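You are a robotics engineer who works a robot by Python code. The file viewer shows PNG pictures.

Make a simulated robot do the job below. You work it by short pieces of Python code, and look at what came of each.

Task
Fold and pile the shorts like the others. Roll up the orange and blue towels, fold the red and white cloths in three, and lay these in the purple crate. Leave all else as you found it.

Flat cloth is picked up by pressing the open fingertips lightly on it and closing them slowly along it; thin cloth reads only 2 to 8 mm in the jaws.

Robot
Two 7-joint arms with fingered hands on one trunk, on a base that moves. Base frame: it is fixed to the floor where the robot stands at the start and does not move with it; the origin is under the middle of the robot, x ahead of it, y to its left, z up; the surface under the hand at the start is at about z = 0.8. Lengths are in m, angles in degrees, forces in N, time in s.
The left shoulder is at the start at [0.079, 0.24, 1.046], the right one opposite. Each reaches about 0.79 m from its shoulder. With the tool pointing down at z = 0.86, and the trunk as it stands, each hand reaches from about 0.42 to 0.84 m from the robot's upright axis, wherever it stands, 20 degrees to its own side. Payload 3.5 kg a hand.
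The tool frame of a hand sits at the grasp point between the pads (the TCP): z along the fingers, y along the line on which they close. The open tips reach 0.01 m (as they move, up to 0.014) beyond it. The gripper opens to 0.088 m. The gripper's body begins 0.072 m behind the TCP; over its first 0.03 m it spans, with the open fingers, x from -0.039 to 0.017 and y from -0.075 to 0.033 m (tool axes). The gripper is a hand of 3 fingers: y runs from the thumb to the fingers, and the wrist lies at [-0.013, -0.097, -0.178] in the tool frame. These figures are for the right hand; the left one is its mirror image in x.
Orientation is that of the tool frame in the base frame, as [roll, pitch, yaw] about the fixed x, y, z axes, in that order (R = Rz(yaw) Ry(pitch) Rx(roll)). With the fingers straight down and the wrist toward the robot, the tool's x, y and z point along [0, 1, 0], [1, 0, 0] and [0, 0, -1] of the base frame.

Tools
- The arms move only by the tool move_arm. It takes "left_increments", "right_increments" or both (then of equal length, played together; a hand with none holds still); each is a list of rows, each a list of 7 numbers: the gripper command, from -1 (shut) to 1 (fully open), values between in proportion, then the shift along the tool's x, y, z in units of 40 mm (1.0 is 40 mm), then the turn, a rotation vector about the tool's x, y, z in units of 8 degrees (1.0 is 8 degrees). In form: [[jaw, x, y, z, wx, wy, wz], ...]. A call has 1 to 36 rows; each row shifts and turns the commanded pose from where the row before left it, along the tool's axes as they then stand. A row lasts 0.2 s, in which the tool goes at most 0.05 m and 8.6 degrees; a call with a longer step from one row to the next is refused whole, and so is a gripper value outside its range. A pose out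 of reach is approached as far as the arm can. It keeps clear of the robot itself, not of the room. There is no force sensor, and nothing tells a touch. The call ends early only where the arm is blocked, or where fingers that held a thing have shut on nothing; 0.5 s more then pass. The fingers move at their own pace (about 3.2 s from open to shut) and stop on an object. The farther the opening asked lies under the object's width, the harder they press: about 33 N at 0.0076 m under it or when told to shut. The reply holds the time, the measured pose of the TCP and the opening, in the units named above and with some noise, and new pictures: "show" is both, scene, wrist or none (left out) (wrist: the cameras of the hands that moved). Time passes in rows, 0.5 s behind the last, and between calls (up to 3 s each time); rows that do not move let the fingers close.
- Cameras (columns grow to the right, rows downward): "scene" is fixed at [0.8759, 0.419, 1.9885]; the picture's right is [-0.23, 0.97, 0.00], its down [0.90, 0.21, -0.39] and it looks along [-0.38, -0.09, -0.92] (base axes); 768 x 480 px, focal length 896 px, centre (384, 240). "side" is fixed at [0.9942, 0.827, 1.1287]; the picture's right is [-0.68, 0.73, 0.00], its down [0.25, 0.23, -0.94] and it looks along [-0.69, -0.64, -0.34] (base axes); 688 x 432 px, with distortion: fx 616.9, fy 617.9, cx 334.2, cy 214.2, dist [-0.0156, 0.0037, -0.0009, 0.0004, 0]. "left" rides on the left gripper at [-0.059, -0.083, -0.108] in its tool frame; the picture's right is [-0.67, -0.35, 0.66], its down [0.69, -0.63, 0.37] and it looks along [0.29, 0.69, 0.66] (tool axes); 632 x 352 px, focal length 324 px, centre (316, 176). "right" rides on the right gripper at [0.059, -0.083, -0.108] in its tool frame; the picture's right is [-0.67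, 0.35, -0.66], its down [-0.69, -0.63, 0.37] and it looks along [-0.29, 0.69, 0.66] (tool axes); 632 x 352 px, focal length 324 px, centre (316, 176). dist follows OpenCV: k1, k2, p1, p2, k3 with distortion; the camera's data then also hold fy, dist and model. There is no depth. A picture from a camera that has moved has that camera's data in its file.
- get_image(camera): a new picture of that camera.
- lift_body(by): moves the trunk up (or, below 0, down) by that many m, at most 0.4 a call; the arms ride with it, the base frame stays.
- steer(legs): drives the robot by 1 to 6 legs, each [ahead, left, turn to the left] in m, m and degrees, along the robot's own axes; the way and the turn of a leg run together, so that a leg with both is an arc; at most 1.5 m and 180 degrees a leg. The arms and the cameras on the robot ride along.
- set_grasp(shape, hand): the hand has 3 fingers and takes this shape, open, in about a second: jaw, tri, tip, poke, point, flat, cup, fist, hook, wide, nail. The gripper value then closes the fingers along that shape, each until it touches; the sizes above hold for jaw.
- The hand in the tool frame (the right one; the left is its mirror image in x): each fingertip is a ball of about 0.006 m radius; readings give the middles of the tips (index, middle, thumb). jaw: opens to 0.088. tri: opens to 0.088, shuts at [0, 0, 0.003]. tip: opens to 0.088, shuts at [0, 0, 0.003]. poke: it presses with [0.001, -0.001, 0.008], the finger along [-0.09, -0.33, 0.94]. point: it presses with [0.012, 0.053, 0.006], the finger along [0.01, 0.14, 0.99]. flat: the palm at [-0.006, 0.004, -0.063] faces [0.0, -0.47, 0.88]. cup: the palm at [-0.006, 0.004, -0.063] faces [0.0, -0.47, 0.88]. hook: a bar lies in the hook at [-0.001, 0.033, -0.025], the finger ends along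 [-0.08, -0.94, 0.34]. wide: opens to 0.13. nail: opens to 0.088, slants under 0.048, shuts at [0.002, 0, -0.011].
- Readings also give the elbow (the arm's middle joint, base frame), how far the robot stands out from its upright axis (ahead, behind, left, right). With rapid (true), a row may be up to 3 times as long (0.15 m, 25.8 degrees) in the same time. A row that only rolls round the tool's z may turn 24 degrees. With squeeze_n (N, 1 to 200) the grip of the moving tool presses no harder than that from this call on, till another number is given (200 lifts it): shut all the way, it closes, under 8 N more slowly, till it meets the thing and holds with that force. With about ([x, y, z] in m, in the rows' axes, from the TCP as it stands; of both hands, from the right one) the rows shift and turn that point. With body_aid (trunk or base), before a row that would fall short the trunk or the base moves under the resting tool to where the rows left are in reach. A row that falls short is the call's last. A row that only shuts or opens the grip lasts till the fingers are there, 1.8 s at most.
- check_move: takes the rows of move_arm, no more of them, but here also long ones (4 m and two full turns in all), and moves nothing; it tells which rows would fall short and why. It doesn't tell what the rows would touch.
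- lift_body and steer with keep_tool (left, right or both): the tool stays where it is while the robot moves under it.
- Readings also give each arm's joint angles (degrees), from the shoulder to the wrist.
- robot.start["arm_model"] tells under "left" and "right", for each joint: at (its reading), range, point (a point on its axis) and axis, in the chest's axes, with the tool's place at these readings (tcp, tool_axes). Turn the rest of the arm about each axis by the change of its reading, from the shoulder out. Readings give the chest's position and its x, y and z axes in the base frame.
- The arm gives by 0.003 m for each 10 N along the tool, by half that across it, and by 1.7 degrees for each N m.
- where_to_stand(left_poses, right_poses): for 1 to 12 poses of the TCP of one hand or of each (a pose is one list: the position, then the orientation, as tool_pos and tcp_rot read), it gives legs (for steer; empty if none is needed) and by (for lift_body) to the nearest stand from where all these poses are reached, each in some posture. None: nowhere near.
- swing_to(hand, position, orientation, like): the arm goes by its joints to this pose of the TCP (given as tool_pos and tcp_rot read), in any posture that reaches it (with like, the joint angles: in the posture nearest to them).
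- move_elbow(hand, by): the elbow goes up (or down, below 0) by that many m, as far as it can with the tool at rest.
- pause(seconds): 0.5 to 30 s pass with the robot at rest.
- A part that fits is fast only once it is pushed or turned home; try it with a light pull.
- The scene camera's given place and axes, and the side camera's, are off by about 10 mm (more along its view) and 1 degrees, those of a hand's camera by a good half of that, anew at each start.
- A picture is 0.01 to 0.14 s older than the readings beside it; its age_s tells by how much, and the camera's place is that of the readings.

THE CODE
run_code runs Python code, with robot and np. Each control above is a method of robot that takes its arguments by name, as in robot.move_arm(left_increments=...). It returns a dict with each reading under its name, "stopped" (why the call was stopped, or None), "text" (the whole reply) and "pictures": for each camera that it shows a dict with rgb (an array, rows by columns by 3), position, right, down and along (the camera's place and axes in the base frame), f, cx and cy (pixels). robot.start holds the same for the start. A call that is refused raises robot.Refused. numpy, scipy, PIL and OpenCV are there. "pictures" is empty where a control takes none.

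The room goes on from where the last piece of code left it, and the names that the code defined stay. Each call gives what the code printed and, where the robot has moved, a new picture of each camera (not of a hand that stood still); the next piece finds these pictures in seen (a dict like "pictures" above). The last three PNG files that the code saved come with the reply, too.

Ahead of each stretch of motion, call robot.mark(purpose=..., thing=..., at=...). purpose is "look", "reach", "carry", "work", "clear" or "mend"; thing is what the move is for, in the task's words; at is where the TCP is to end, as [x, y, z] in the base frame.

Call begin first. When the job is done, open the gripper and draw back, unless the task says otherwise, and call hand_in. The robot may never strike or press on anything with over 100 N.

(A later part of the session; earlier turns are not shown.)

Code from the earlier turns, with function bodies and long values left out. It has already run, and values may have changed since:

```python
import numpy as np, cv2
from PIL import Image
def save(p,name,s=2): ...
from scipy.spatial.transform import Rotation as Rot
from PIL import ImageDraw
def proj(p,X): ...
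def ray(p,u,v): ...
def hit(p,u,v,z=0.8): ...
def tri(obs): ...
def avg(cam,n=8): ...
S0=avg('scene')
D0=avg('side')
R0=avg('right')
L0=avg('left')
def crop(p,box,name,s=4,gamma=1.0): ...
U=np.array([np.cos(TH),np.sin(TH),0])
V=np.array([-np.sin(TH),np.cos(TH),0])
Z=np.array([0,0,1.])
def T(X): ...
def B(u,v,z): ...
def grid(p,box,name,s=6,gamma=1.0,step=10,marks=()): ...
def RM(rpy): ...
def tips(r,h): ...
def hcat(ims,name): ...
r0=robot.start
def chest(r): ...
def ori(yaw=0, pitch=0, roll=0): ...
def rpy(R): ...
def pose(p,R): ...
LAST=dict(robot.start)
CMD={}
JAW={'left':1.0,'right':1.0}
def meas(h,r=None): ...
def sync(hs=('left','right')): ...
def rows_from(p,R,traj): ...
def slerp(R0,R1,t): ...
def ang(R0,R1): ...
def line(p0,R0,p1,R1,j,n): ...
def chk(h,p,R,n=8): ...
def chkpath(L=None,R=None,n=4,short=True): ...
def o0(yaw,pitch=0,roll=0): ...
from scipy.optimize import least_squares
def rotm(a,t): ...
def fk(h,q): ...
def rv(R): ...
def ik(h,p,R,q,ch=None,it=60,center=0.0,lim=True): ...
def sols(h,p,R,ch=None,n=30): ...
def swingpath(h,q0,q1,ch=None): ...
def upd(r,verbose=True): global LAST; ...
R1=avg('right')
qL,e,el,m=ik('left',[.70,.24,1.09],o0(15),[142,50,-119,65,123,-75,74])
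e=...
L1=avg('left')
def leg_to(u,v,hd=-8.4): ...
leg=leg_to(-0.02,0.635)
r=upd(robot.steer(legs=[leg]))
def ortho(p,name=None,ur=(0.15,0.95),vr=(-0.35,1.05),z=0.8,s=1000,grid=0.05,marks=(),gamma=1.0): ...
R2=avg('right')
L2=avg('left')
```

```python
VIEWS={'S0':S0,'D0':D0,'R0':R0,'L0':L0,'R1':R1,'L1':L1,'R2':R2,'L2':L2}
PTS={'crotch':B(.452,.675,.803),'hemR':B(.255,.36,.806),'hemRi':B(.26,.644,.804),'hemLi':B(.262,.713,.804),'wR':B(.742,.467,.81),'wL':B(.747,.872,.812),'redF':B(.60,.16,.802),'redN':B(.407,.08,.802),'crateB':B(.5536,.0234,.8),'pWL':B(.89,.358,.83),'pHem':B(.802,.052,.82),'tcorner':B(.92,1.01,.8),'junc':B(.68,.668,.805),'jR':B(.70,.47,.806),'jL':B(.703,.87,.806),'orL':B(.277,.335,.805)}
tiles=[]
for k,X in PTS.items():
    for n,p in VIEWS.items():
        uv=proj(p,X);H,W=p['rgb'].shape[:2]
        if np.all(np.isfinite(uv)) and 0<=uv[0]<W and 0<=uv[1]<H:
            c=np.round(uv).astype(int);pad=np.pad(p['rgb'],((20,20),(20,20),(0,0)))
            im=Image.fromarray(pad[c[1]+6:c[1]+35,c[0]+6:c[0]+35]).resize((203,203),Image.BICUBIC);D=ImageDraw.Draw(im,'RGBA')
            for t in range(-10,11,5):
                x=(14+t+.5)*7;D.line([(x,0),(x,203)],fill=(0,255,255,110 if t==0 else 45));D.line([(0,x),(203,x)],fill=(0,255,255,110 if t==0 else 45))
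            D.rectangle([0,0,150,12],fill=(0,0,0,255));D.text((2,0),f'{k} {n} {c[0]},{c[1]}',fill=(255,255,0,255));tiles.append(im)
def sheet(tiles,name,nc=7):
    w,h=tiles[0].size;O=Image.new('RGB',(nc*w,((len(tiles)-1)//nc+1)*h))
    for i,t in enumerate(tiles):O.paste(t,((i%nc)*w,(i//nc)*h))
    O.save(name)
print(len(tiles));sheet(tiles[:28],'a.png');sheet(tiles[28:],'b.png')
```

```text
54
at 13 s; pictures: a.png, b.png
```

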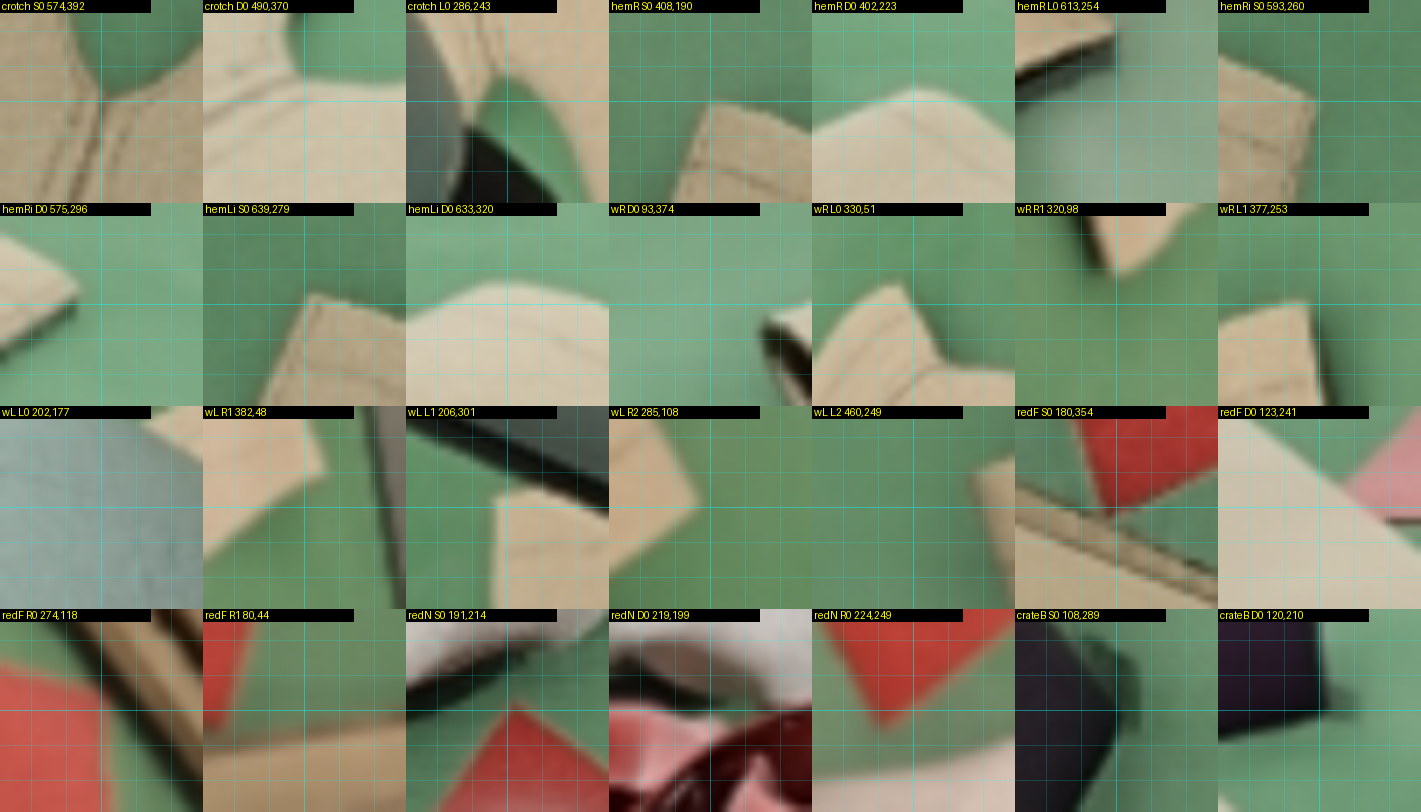

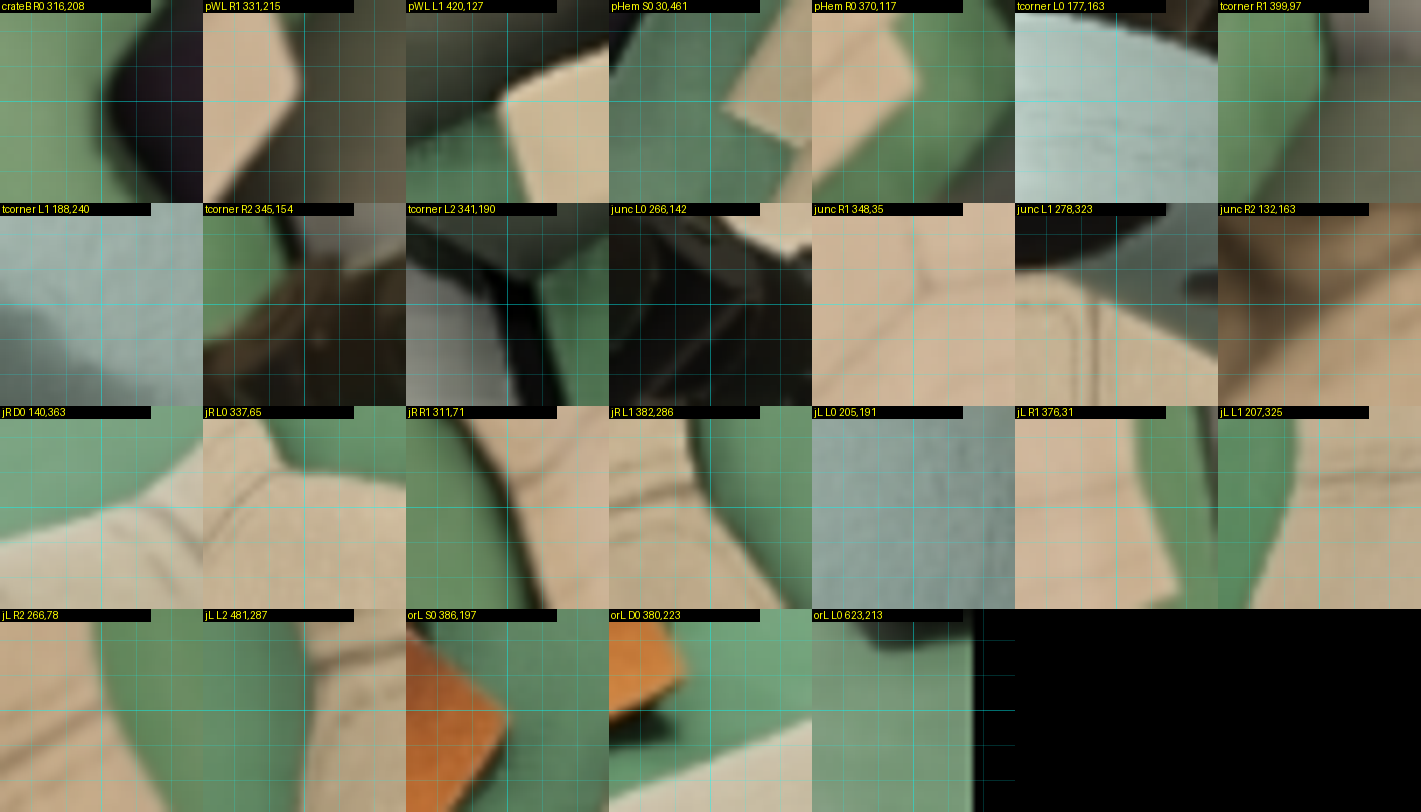

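```python
OBS={'crotch':{'S0':(574.5,391.8),'D0':(489.8,366.9),'L0':(284.2,239.5)},
'hemR':{'S0':(408,190),'D0':(402.6,221.1),'L0':(613,244.4)},'hemRi':{'S0':(593,260),'D0':(571.9,294)},'hemLi':{'S0':(639.5,277.5),'D0':(633,317)},
'wR':{'D0':(100.5,376),'L0':(328,48.2),'R1':(319.5,94),'L1':(375,252.6)},
'wL':{'R1':(385,43.2),'L1':(204.4,299.5),'R2':(283.6,107.6),'L2':(468.4,244.2)},
'redF':{'S0':(179,355.5),'R0':(274.8,116),'R1':(67.5,47.5)},'redN':{'S0':(192,213.2),'R0':(219.5,252)},
'crateB':{'S0':(108.8,288.2),'D0':(121.2,210.5),'R0':(317,208.2)},'pWL':{'R1':(330.2,213),'L1':(419,126.5)},'pHem':{'S0':(31.8,461.8),'R0':(371,114.6)},
'tcorner':{'R1':(400,92.8),'L2':(345.2,187),'R2':(343,148.8)},'junc':{'R1':(350,33),'R2':(125.6,164.5)},
'jR':{'D0':(145.6,362),'L0':(334.6,59.4),'R1':(312,68.2),'L1':(380.2,283)},'jL':{'R1':(379,26.8),'L1':(203.8,321),'R2':(267,77.6),'L2':(482.4,280.6)},
'orL':{'S0':(386.5,198),'D0':(376.8,218.6),'L0':(618.7,197.5)}}
tr_,tl_=tips(r0,'right'),tips(r0,'left')
KN=[('S0',tr_[0],(187,129.5)),('S0',tr_[1],(176,128.5)),('S0',tl_[0],(476,181)),('S0',tl_[1],(487.5,184.5)),
('D0',tr_[0],(234,70)),('D0',tr_[1],(228,69.5)),('D0',tr_[2],(280,63)),('D0',tl_[0],(432,82)),('D0',tl_[1],(441,85)),('D0',tl_[2],(480,74))]
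print('hand tips pred',proj(R0,tr_).round(1),proj(L0,tl_).round(1))
CAMN={'S':'scene','D':'side','R':'right','L':'left'}
def corr(p,d):
    A=np.stack([p['right'],p['down'],p['along']],1);u_,_,v_=np.linalg.svd(A);A=u_@v_;q=dict(p);q['position']=p['position']+A@d[:3];A=A@Rot.from_rotvec(d[3:]).as_matrix()
    q['right'],q['down'],q['along']=A.T;return q
def ba():
    names=list(OBS);x0=np.r_[np.zeros(24),np.concatenate([PTS[k] for k in names])]
    sig={'S':[.008,.008,.015]+[.012]*3,'D':[.008,.008,.015]+[.012]*3,'R':[.005]*3+[.009]*3,'L':[.005]*3+[.009]*3}
    def f(x):
        ds={c:x[6*i:6*i+6] for i,c in enumerate('SDRL')};vs={n:corr(p,ds[n[0]]) for n,p in VIEWS.items()};res=[ds[c]/sig[c] for c in 'SDRL']
        for i,k in enumerate(names):
            for n,uv in OBS[k].items():res.append((proj(vs[n],x[24+3*i:27+3*i])-uv)/0.8)
        for n,X,uv in KN:res.append((proj(vs[n],X)-uv)/1.2)
        return np.nan_to_num(np.concatenate(res))
    s=least_squares(f,x0,loss='soft_l1',x_scale=0.01);x=s.x;print('rms',np.sqrt(np.mean(s.fun[24:]**2)))
    for i,k in enumerate(names):print(k,T(x[24+3*i:27+3*i]))
    return {CAMN[c]:x[6*i:6*i+6] for i,c in enumerate('SDRL')}
CAL=ba()
for c,d in CAL.items():print(c,(d[:3]*1000).round(1),np.degrees(d[3:]).round(2))
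print(proj(corr(R0,CAL['right']),tr_).round(1),proj(corr(L0,CAL['left']),tl_).round(1))
hcat([grid(R0,(250,140,380,352),None,4,0.5,marks=proj(corr(R0,CAL['right']),tr_)),grid(L0,(260,130,410,352),None,4,0.5,marks=proj(corr(L0,CAL['left']),tl_))],'a.png')
```

```text
hand tips pred [[334.9 166.7]
 [349.9 183.5]
 [257.4 349.2]] [[299.1 165.8]
 [284.2 181.3]
 [374.8 344. ]]
rms 0.5941393617839612
crotch [0.4524 0.6742 0.8029]
hemR [0.2578 0.3603 0.8088]
hemRi [0.2615 0.6418 0.8017]
hemLi [0.2614 0.712  0.8019]
wR [0.7391 0.47   0.8098]
wL [0.7423 0.8619 0.819 ]
redF [0.6039 0.1594 0.8033]
redN [0.4064 0.082  0.8032]
crateB [0.5533 0.0245 0.8028]
pWL [0.8856 0.3618 0.8281]
pHem [0.8016 0.0544 0.8212]
tcorner [0.9097 1.0007 0.8015]
junc [0.6808 0.671  0.8055]
jR [0.6987 0.4709 0.8082]
jL [0.7042 0.8674 0.8109]
orL [0.2839 0.3356 0.8123]
scene [-0.7 -3.2  3.5] [-0.21 -0.03  0.07]
side [-0.9 -0.4 -3.3] [-0.04  0.03  0.63]
right [ 1.8 -4.2 12.2] [-0.35 -0.21  0.19]
left [1.3 3.8 5.5] [-0.28  0.08  0.03]
[[333.9 172. ]
 [350.2 189.7]
 [246.6 381. ]] [[295.8 156.9]
 [280.6 173.1]
 [373.5 339. ]]
at 13 s; pictures: a.png
```

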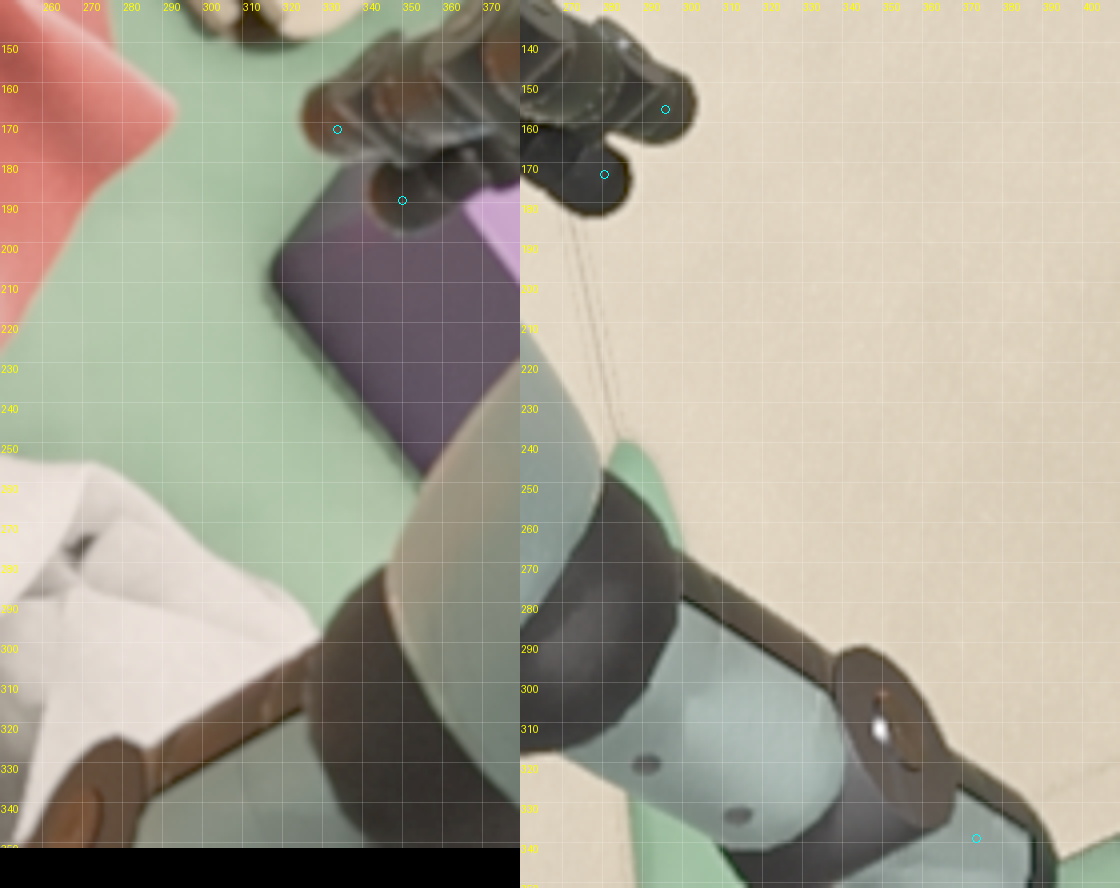

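```python
KN+=[('R0',tr_[0],(333.5,169)),('R0',tr_[1],(351,188)),('L0',tl_[0],(294.5,156)),('L0',tl_[1],(278,174))]
import io,contextlib
with contextlib.redirect_stdout(io.StringIO()): CAL=ba()
def cam(name,n=5):
    return corr(avg(name,n),CAL[name])
from scipy.interpolate import PchipInterpolator,CubicHermiteSpline
def J(w): return 2*w/0.088-1
def herm(t,Y):
    Y=np.array(Y,float);d=PchipInterpolator(t,Y).derivative()(t) if len(t)>2 else np.zeros_like(Y);d[0]=0;d[-1]=0
    return CubicHermiteSpline(t,Y,d)
def plan(L=None,R=None,v=0.04,w=7.0,dur=None):
    # waypoints: (u,v,z), R or None, jaw or None ; both hands the same number
    W={h:x for h,x in (('left',L),('right',R)) if x is not None};K={}
    for h,x in W.items():
        p,Q=CMD[h];P=[np.array([p@U,p@V,p[2]])];Qs=[Q];Js=[JAW[h]]
        for wp in x:
            P.append(np.array(wp[0],float) if wp[0] is not None else P[-1]);Qs.append(wp[1] if len(wp)>1 and wp[1] is not None else Qs[-1]);Js.append(wp[2] if len(wp)>2 and wp[2] is not None else Js[-1])
        K[h]=(np.array(P),Qs,Js)
    m=len(next(iter(K.values()))[0])-1;vs=np.broadcast_to(v,m)
    d=np.array([max(max(np.linalg.norm(P[i+1]-P[i])/vs[i],ang(Qs[i],Qs[i+1])/w,0.7) for P,Qs,_ in K.values()) for i in range(m)])
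    d[0]*=1.25;d[-1]*=1.25
    if dur is not None: d=np.maximum(d,dur)
    for it in range(40):
        n=int(np.ceil(d.sum()));t=np.r_[0,np.cumsum(d)]*n/d.sum();ts=np.arange(1,n+1);out={};ok=True
        for h,(P,Qs,Js) in K.items():
            ps=herm(t,P)(ts);s=herm(t,np.r_[0,np.cumsum([ang(Qs[i],Qs[i+1])+1e-6 for i in range(m)])]);sk=s(t);tr=[]
            for k,tt in enumerate(ts):
                i=min(np.searchsorted(t,tt-1e-9)-1,m-1);f=float(np.clip((s(tt)-sk[i])/(sk[i+1]-sk[i]),0,1))
                tr.append((B(*ps[k]),slerp(Qs[i],Qs[i+1],f),Js[i+1]))
            rw=np.array(rows_from(*CMD[h],tr))
            if np.linalg.norm(rw[:,1:4],axis=1).max()*0.04>0.0495 or np.linalg.norm(rw[:,4:],axis=1).max()*8>8.5: ok=False
            out[h]=tr
        if ok: return out
        d=d*1.06
def check(tr):
    n=len(next(iter(tr.values())));idx=np.unique(np.linspace(0,n-1,min(n,36)).round().astype(int))
    t=robot.check_move(**{h+'_increments':rows_from(*CMD[h],[x[i] for i in idx]) for h,x in tr.items()})['text']
    return '\n'.join(l for l in t.split('\n') if 'fingertips' not in l)
def run(tr,force=False,verbose=True,**kw):
    if not force:
        c=check(tr)
        if 'fall short' in c: print('NOT RUN:',c);return None
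    n=len(next(iter(tr.values())));k=int(np.ceil(n/36));cuts=np.linspace(0,n,k+1).round().astype(int)
    for a,b in zip(cuts[:-1],cuts[1:]):
        r=robot.move_arm(**{h+'_increments':rows_from(*CMD[h],x[a:b]) for h,x in tr.items()},**kw)
        for h,x in tr.items(): CMD[h]=(x[b-1][0],x[b-1][1]);JAW[h]=x[b-1][2]
        upd(r,False)
        if r['stopped']: print('STOPPED',r['stopped']);sync(tuple(tr));break
    if verbose: state(tuple(tr))
    return r
def state(hs=('left','right')):
    r=LAST;print('t',r['clock'],'base',T([*r['robot x, y, heading'][:2],0])[:2],r['robot x, y, heading'][2],'chest',T(r['chest position']))
    for h in hs:
        p,Q=meas(h);print(' ',h,T(p),'err mm',(T(p-CMD[h][0])*1000).round(1),'%.1f deg'%ang(Q,CMD[h][1]),'w',r[h+'_width'],'tipz',(tips(r,h)[:,2]-0.006).round(4),'q',np.round(r[h+'_joint angles']).astype(int).tolist(),'el',T(r[h+'_elbow']).round(2))
def go(L=None,R=None,v=0.04,w=7.0,dur=None,**kw): return run(plan(L,R,v,w,dur),**kw)
def mark(purpose,thing,at): robot.mark(purpose=purpose,thing=thing,at=[float(x) for x in B(*at)])
sync()
tr=plan(R=[((0.45,0.72,0.92),ori(90,0,-8),J(0.05)),((0.32,0.90,0.855),ori(90),None)]);print(len(tr['right']),check(tr))
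tr2=plan(R=[((0.45,0.72,0.92),ori(90,0,-8),J(0.05)),((0.32,0.90,0.855),ori(90),None),((0.31,0.935,0.81),None,None)]);print(check(tr2))
mark('reach','shorts, left hem corner',(0.32,0.90,0.855));run(tr)
print(LAST['right_fingertips'])
```

```text
16 every row is in reach
every row is in reach
t 17.5 base [-0.0208  0.6313] -9.0 chest [0.0368 0.6308 1.0493]
  right [0.3205 0.9016 0.8542] err mm [ 0.5  1.6 -0.8] 0.3 deg w 0.0483 tipz [0.8452 0.845  0.8469] q [102, 1, -70, 85, 91, -69, 35] el [0.37 0.52 1.02]
[[0.005, 0.0301, 0.0028], [-0.0093, 0.0299, 0.0031], [0.0007, -0.031, 0.0015]]
at 18 s; pictures: scene, right, side
```

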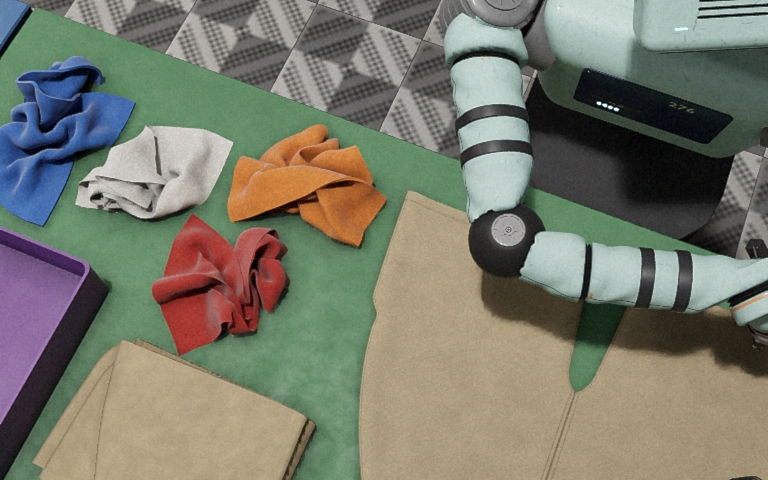

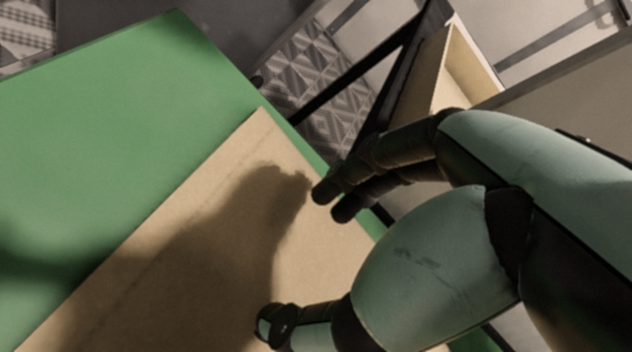

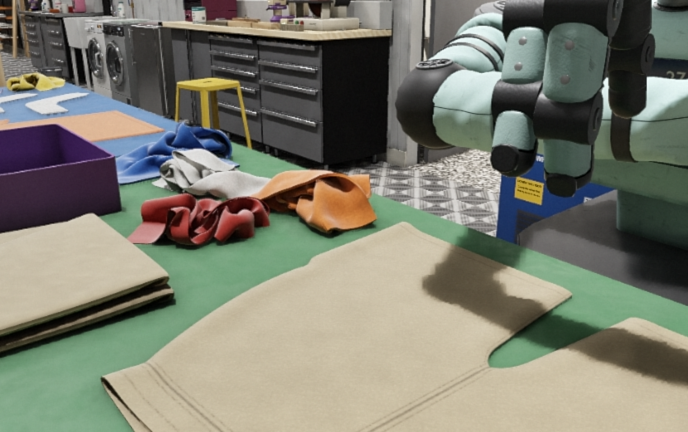

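```python
R3=cam('right');ortho(R3,'a.png',(0.1,0.55),(0.75,1.1),0.802,2000);grid(R3,(230,0,632,260),'b.png',3.4,0.7,step=20)
print(T(hit(R3,261,107,0.808)),T(hit(R3,176,8,0.8)),T(hit(R3,372,208,0.8)))
for u,v in ((378,200),(470,110),(560,62),(630,25),(465,110)):
    d=ray(R3,u,v);t=(1.012-R3['position']@V)/(d@V);print((u,v),T(R3['position']+t*d))
```

```text
[0.2699 0.9931 0.808 ] [0.1901 1.0096 0.8   ] [0.3892 1.0126 0.8   ]
(378, 200) [0.3837 1.012  0.8109]
(470, 110) [0.3505 1.012  0.9047]
(560, 62) [0.3498 1.012  0.9495]
(630, 25) [0.3495 1.012  0.9752]
(465, 110) [0.3491 1.012  0.9026]
at 18 s; pictures: a.png, b.png
```

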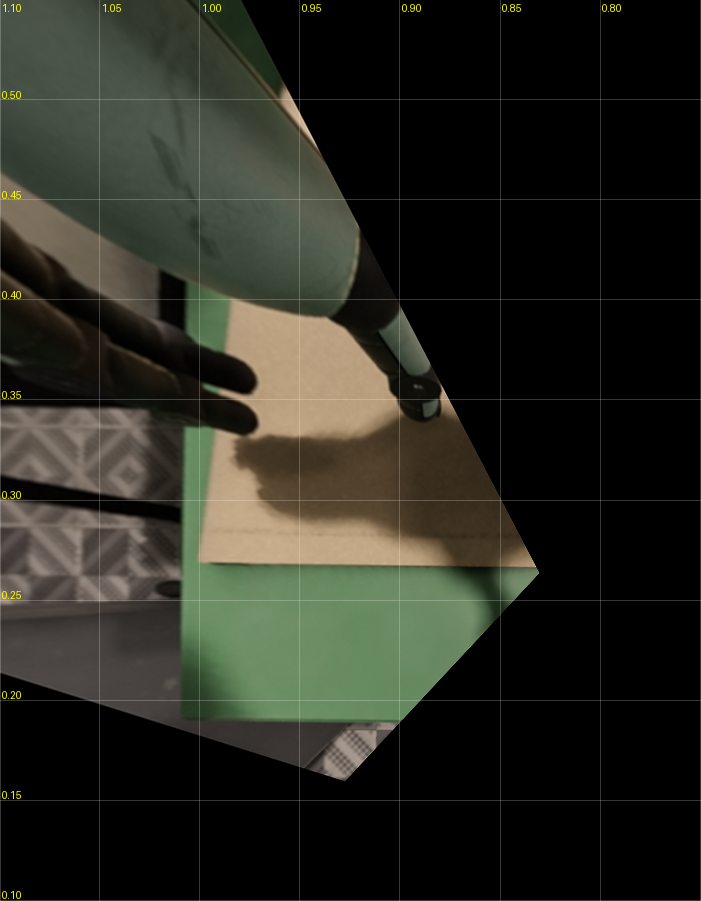

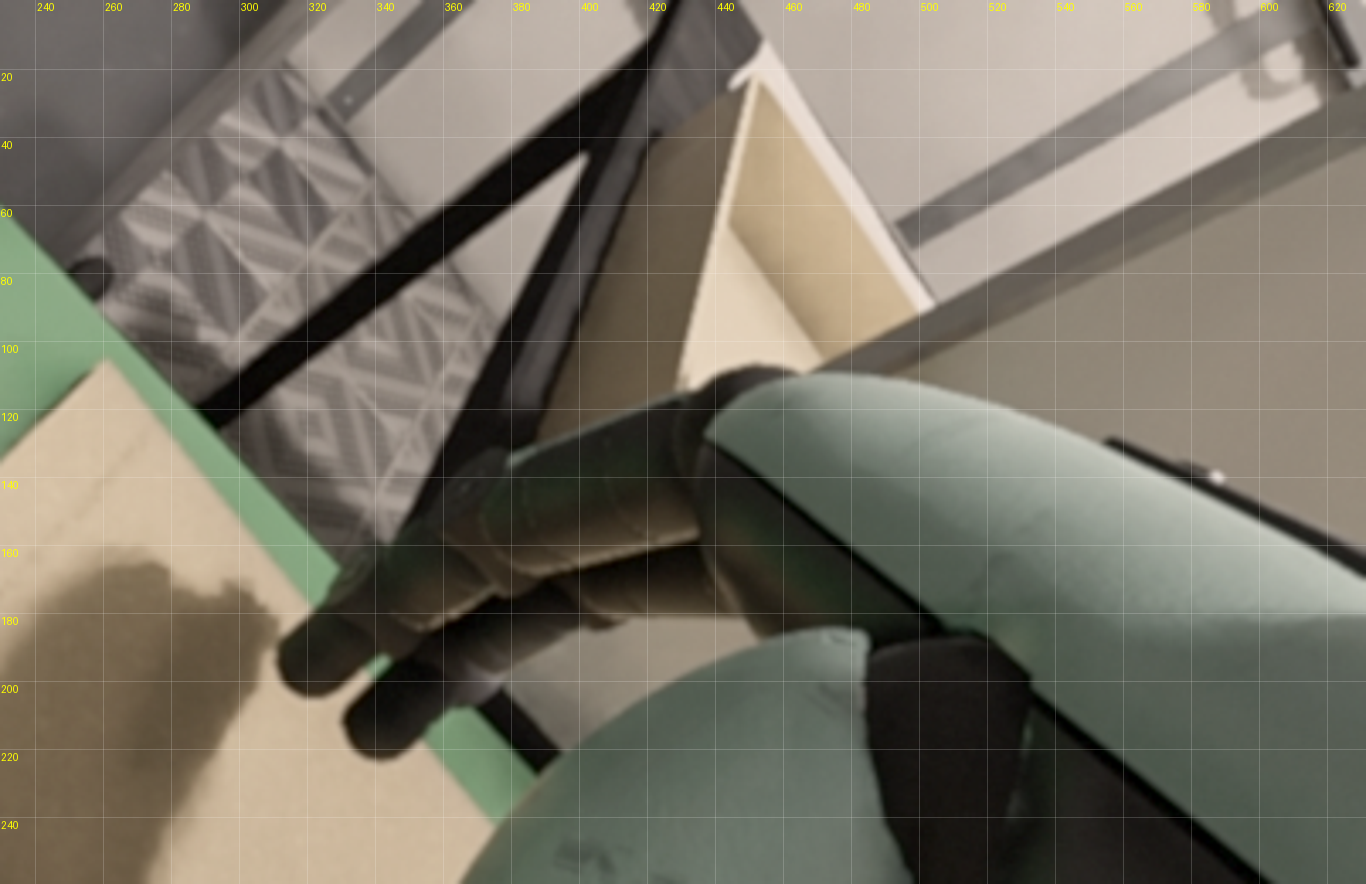

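```python
for vv in (0.95,0.94,0.935):
    tr=plan(R=[((0.315,vv,0.83),),((0.315,vv,0.8115),)],v=[0.03,0.008]);c=check(tr);print(vv,c[:150])
    if 'short' not in c: break
mark('reach','shorts, left hem corner',(0.315,vv,0.8115));run(tr);print(LAST['right_fingertips'])
```

```text
0.95 right hand would fall short: row 2, 3 (row 2: the arm would meet the robot's body; short by 0.006 m and 0.0 degrees; no clear posture reaches the last
0.94 every row is in reach
t 18.8 base [-0.0208  0.6313] -9.0 chest [0.0369 0.6308 1.0487]
  right [0.3151 0.9419 0.8117] err mm [0.1 1.9 0.2] 0.2 deg w 0.0483 tipz [0.8028 0.8026 0.8042] q [102, -8, -74, 72, 88, -62, 29] el [0.34 0.56 1.  ]
[[0.005, 0.0301, 0.0028], [-0.0093, 0.0299, 0.0031], [-0.0001, -0.0321, 0.0016]]
at 19 s; pictures: scene, right, side
```

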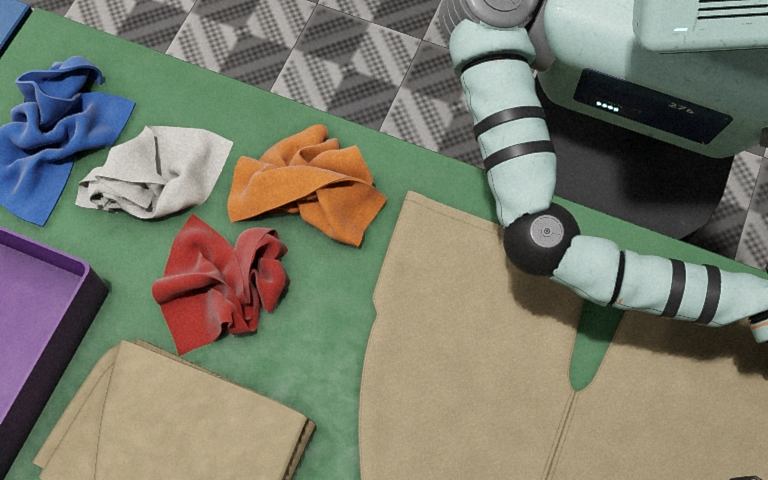

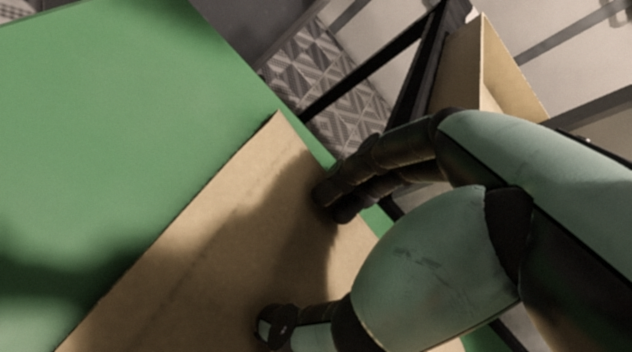

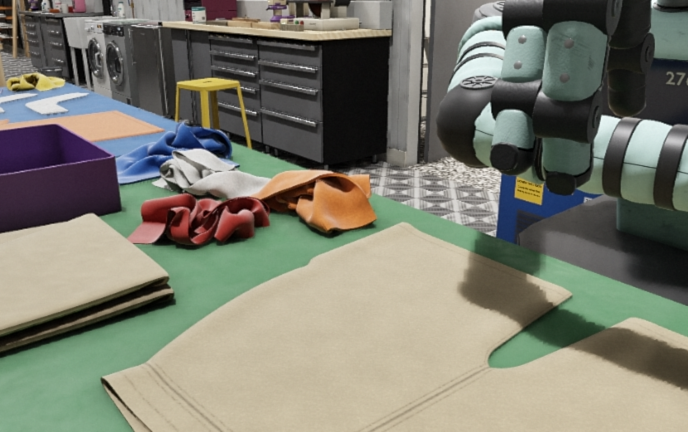

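```python
mark('reach','shorts, left hem corner',(0.315,0.94,0.809));go(R=[((0.315,0.94,0.809),)],v=0.004);print(LAST['right_fingertips'])
```

```text
t 19.7 base [-0.0208  0.6313] -9.0 chest [0.0361 0.6304 1.0492]
  right [0.3155 0.942  0.8116] err mm [0.5 2.  2.6] 0.2 deg w 0.0512 tipz [0.8029 0.8026 0.8023] q [104, -7, -76, 72, 90, -59, 29] el [0.35 0.56 1.01]
[[0.005, 0.0301, 0.0028], [-0.0093, 0.0299, 0.0031], [0.0005, -0.0317, 0.0032]]
at 20 s; pictures: scene, right, side
```

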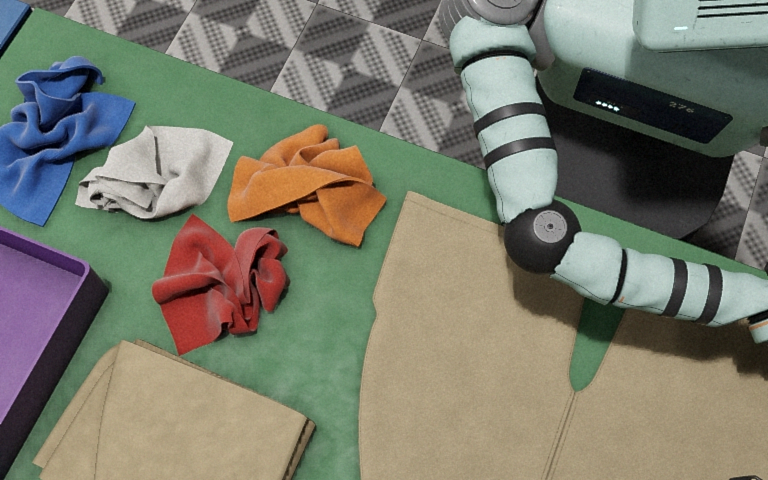

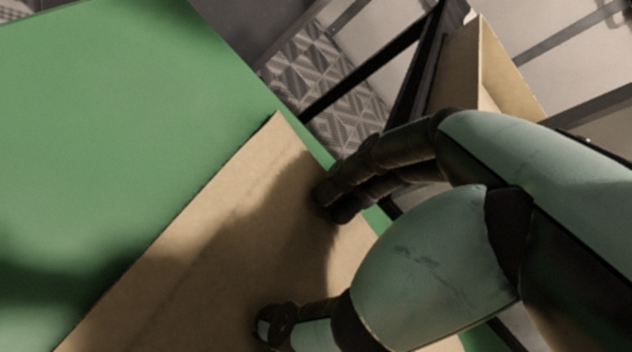

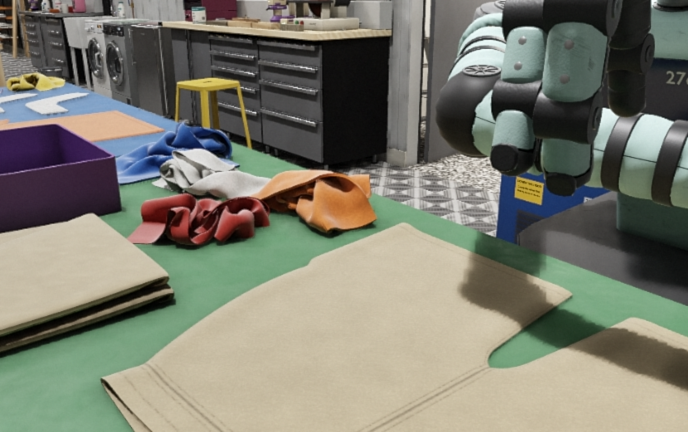

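```python
def jaws(L=None,R=None,n=6,dz=0.0,verbose=True,**kw):
    tr={}
    for h,w in (('left',L),('right',R)):
        if w is None: continue
        j=-1 if w<=0 else J(w);p,Q=CMD[h]
        tr[h]=[(p+Z*dz*min(1,(k+1)/2),Q,JAW[h]+(j-JAW[h])*(k+1)/n) for k in range(n)]
    return run(tr,force=True,verbose=verbose,**kw)
mark('reach','shorts, left hem corner',(0.315,0.94,0.810));jaws(R=0,n=6,dz=0.001);print(LAST['right_fingertips'])
```

```text
t 21.8 base [-0.0208  0.6313] -9.0 chest [0.0365 0.6306 1.0491]
  right [0.316  0.9422 0.8118] err mm [1.  2.2 1.8] 0.1 deg w 0.0064 tipz [0.8029 0.8045 0.805 ] q [104, -7, -76, 72, 90, -59, 29] el [0.35 0.56 1.01]
[[0.0041, 0.0073, 0.0029], [-0.0108, 0.008, 0.0013], [0.0012, -0.005, 0.0008]]
at 22 s; pictures: scene, right, side
```

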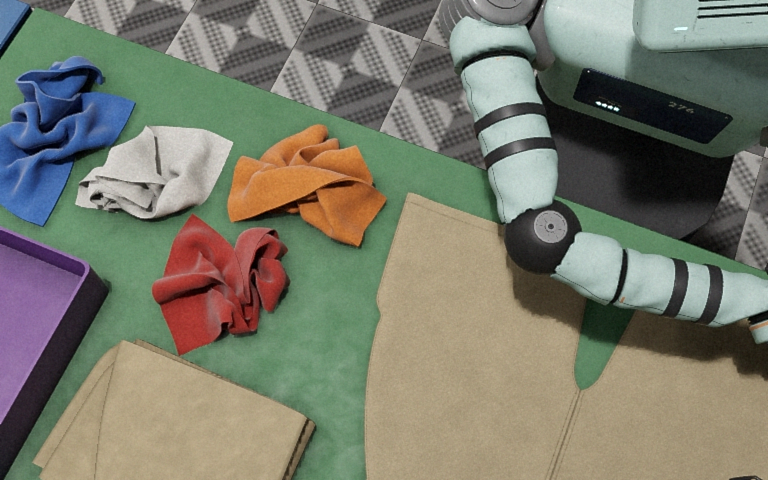

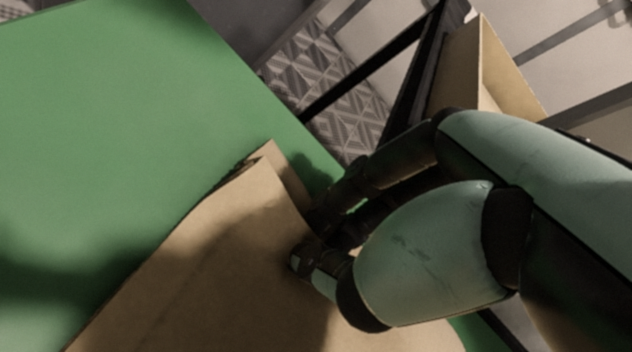

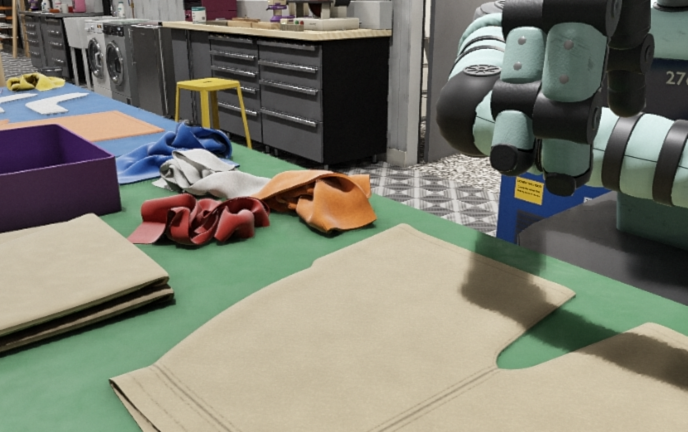

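```python
mark('work','shorts, fold left leg over',(0.365,0.74,0.925))
go(R=[((0.322,0.925,0.85),),((0.365,0.86,0.925),)],v=0.03)
print(cam('right',1)['rgb'].shape)
save(cam('right',2),'a.png',1.5)
```

```text
t 23.9 base [-0.0208  0.6313] -9.0 chest [0.037  0.6307 1.0495]
  right [0.3656 0.862  0.9244] err mm [ 0.6  2.  -0.6] 0.1 deg w 0.0 tipz [0.9141 0.9164 0.9172] q [114, 14, -72, 88, 108, -64, 27] el [0.38 0.48 1.1 ]
(352, 632, 3)
at 24 s; pictures: scene, right, side, a.png
```

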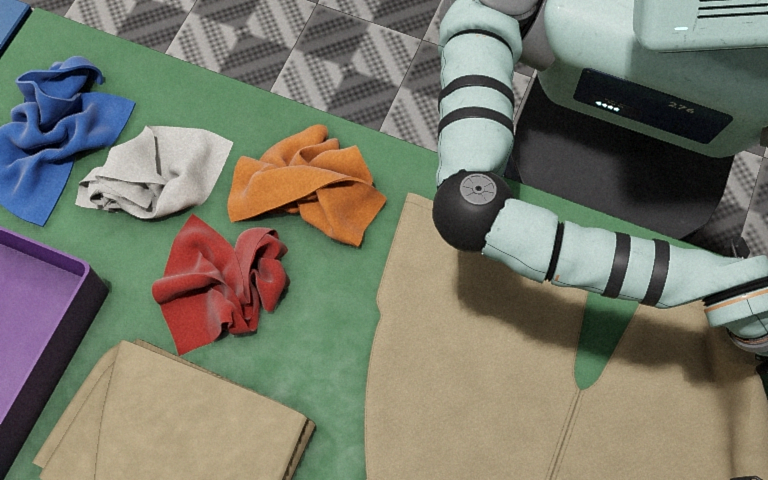

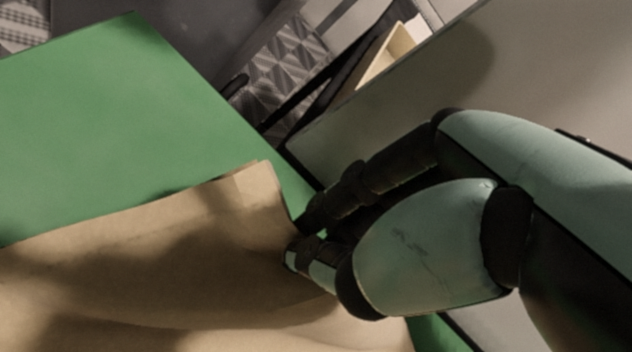

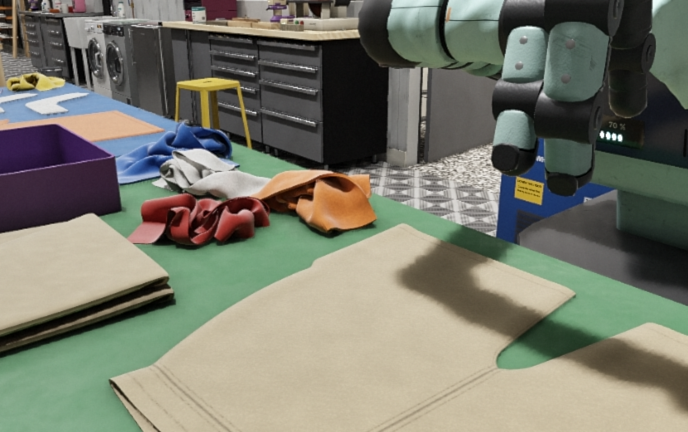

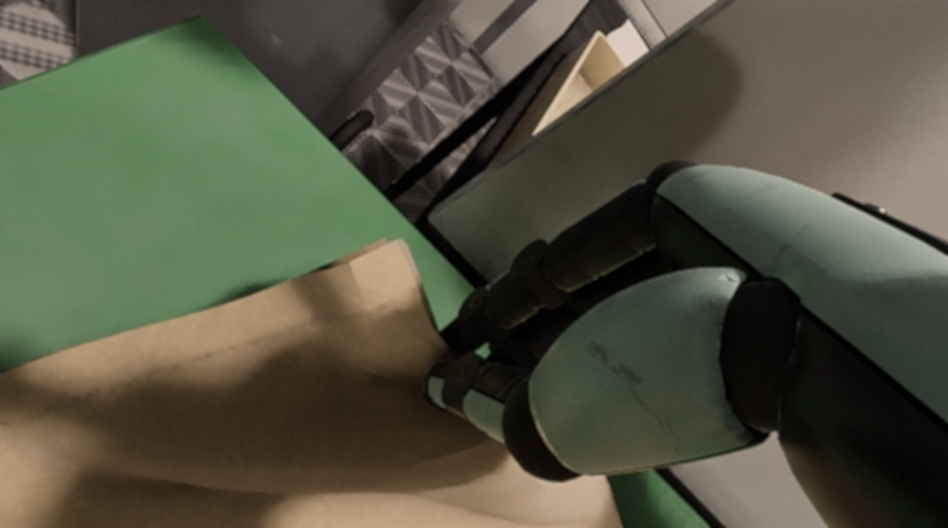

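```python
def drive(u,v,hd=-9.0,**kw):
    r=robot.steer(legs=[leg_to(u,v,hd)],**kw);upd(r,False)
    if r['stopped']:print('STOPPED',r['stopped'])
    sync();state();return r
mark('work','shorts, fold left leg over',(0.375,0.74,0.925))
r=drive(-0.012,0.515)
Lc=cam('left');Sc=cam('scene');ortho(Lc,'a.png',(0.5,0.95),(0.5,1.05),0.81,1500)
```

```text
t 25.9 base [-0.0083  0.514 ] -8.9 chest [0.0456 0.5142 1.0494]
  left [0.6913 0.7488 1.0899] err mm [0. 0. 0.] 0.0 deg w 0.0877 tipz [1.0815 1.0798 1.0827] q [139, 57, -114, 65, 124, -78, 70] el [0.33 0.85 1.24]
  right [0.3734 0.7463 0.9244] err mm [0. 0. 0.] 0.0 deg w 0.0 tipz [0.9138 0.917  0.9172] q [114, 14, -72, 88, 108, -64, 27] el [0.39 0.36 1.1 ]
at 27 s; pictures: scene, right, left, side, a.png
```

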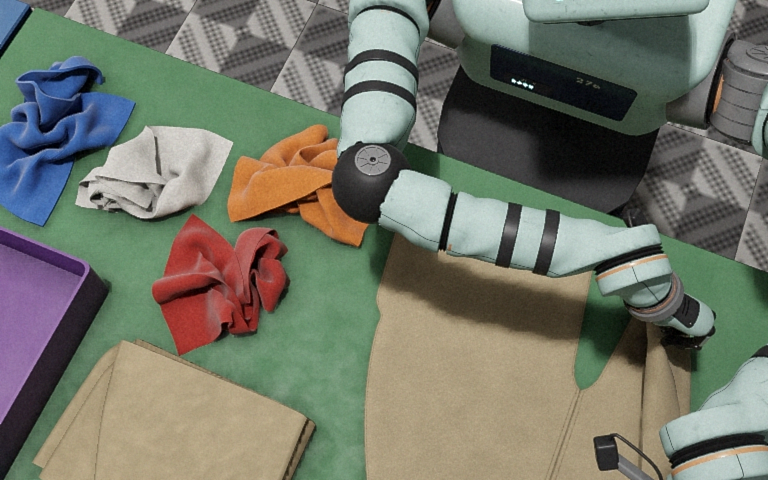

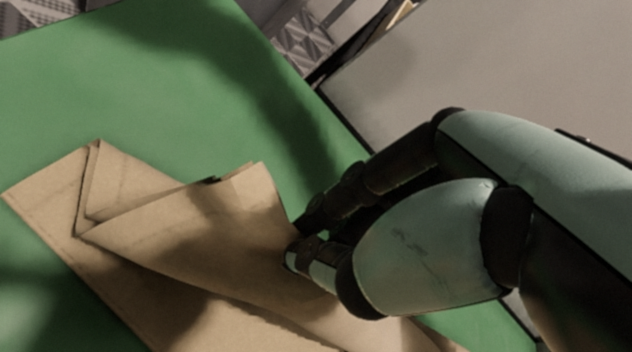

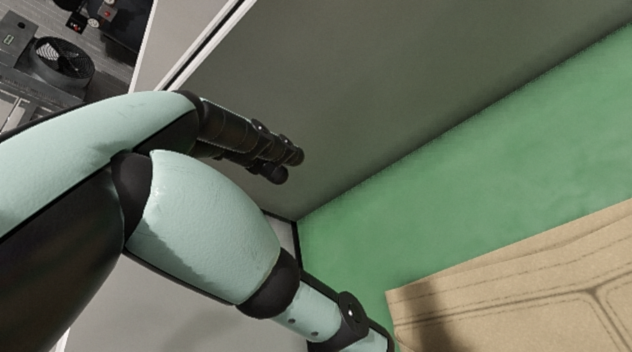

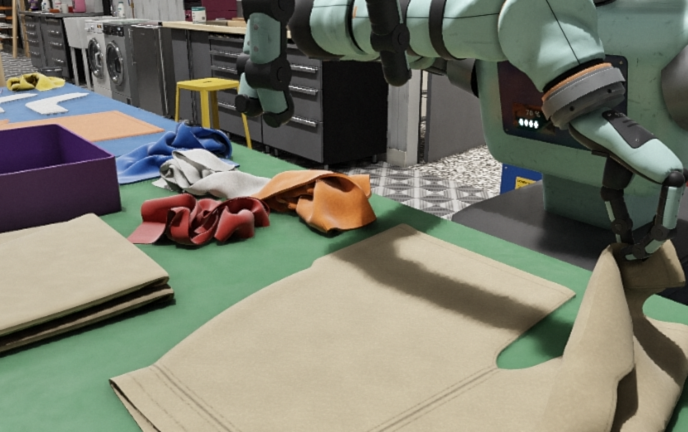

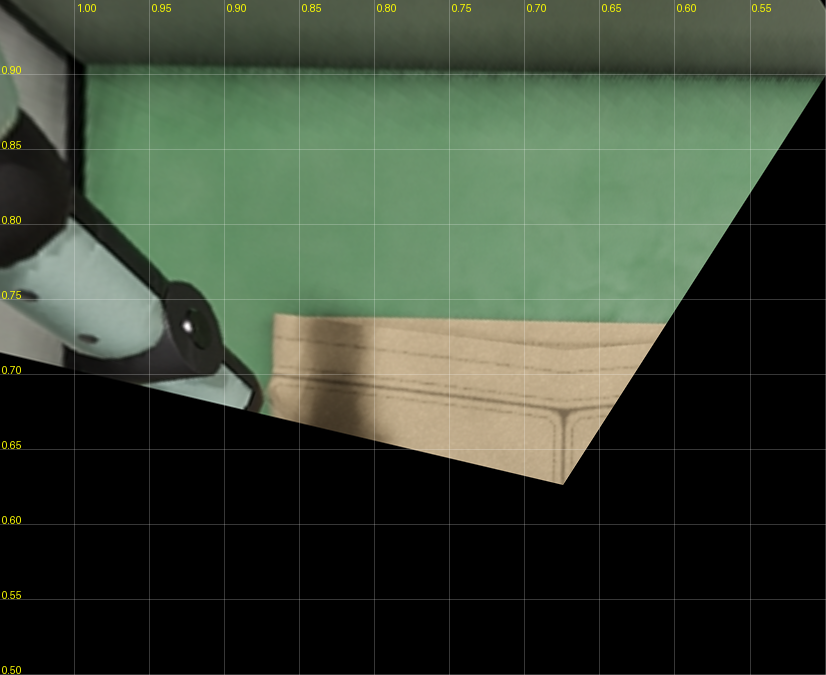

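```python
tr=plan(L=[((0.715,0.83,0.93),ori(0),J(0.05)),((0.718,0.848,0.85),ori(-10),None)]);print(check(tr))
print(check(plan(L=[((0.715,0.83,0.93),ori(0),J(0.05)),((0.718,0.848,0.81),ori(-10),None)])))
mark('reach','shorts, left waist corner',(0.718,0.848,0.81))
tr1={'left':tr['left']};run(tr1)
Lc=cam('left');ortho(Lc,'a.png',(0.6,0.9),(0.7,1.0),0.81,2200)
```

```text
every row is in reach
every row is in reach
t 29.9 base [-0.0083  0.5142] -8.9 chest [0.0457 0.5147 1.0494]
  left [0.7188 0.8469 0.8509] err mm [ 0.8 -1.1  0.9] 0.3 deg w 0.0506 tipz [0.8407 0.8422 0.842 ] q [104, 65, -102, 63, 116, -43, 21] el [0.35 0.92 1.1 ]
at 30 s; pictures: scene, left, side, a.png
```

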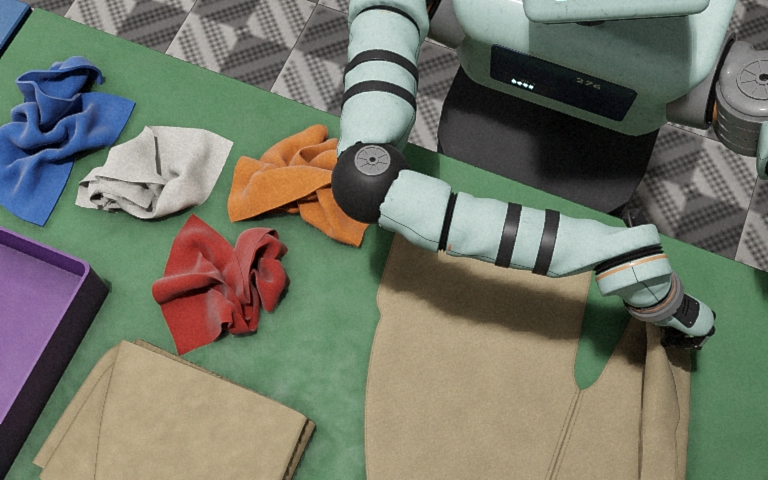

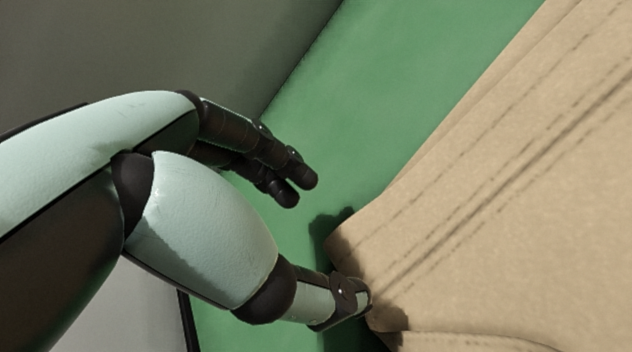

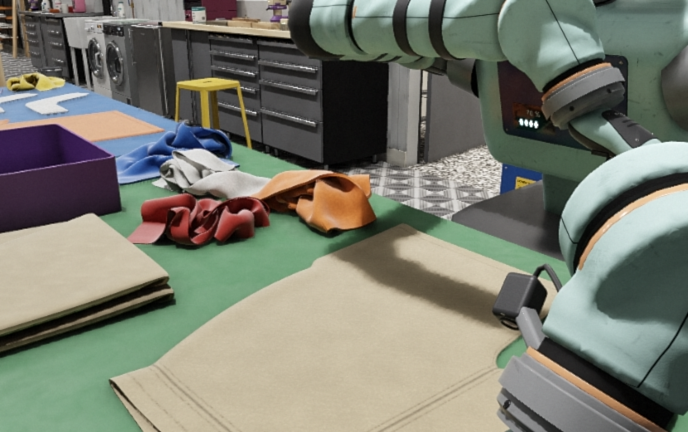

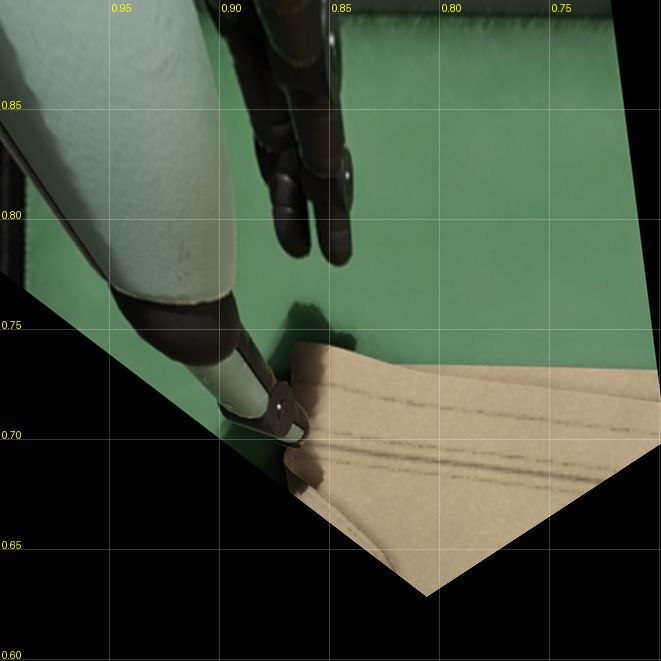

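```python
print(LAST['stands out'], LAST['stands out'][2]+0.514)
mark('reach','shorts, left waist corner',(0.722,0.842,0.81))
if LAST['stands out'][2]+0.514>0.985:
    upd(robot.move_elbow(hand='left',by=0.03));print(LAST['stands out'])
go(L=[((0.722,0.842,0.825),),((0.722,0.842,0.8092),)],v=[0.02,0.007]);print(LAST['left_fingertips'],LAST['stands out'])
```

```text
[0.79, 0.24, 0.49, 0.3] 1.004
t 30.8 stopped None base [-0.0083  0.5142] -8.9 chest [0.0464 0.5144 1.0486]
  left [0.7193 0.8467 0.8508] [-180.0, 0.0, 71.9] w 0.0506 q [114, 62, -123, 63, 133, -34, 12] el [0.35 0.9  1.13]
  right [0.3739 0.7459 0.9243] [-179.9, 0.0, 171.6] w 0.0 q [114, 14, -72, 88, 108, -64, 27] el [0.39 0.36 1.1 ]
[0.79, 0.24, 0.47, 0.3]
t 32.2 base [-0.0083  0.5142] -8.9 chest [0.0454 0.5144 1.0489]
  left [0.7228 0.8411 0.8114] err mm [ 0.8 -0.9  2.2] 0.3 deg w 0.0509 tipz [0.8012 0.8027 0.8025] q [109, 59, -121, 60, 131, -30, 11] el [0.36 0.9  1.11]
[[-0.0048, 0.0307, 0.0041], [0.0093, 0.0309, 0.0026], [-0.0001, -0.0315, 0.003]] [0.79, 0.24, 0.46, 0.3]
at 32 s; pictures: scene, left, side
```

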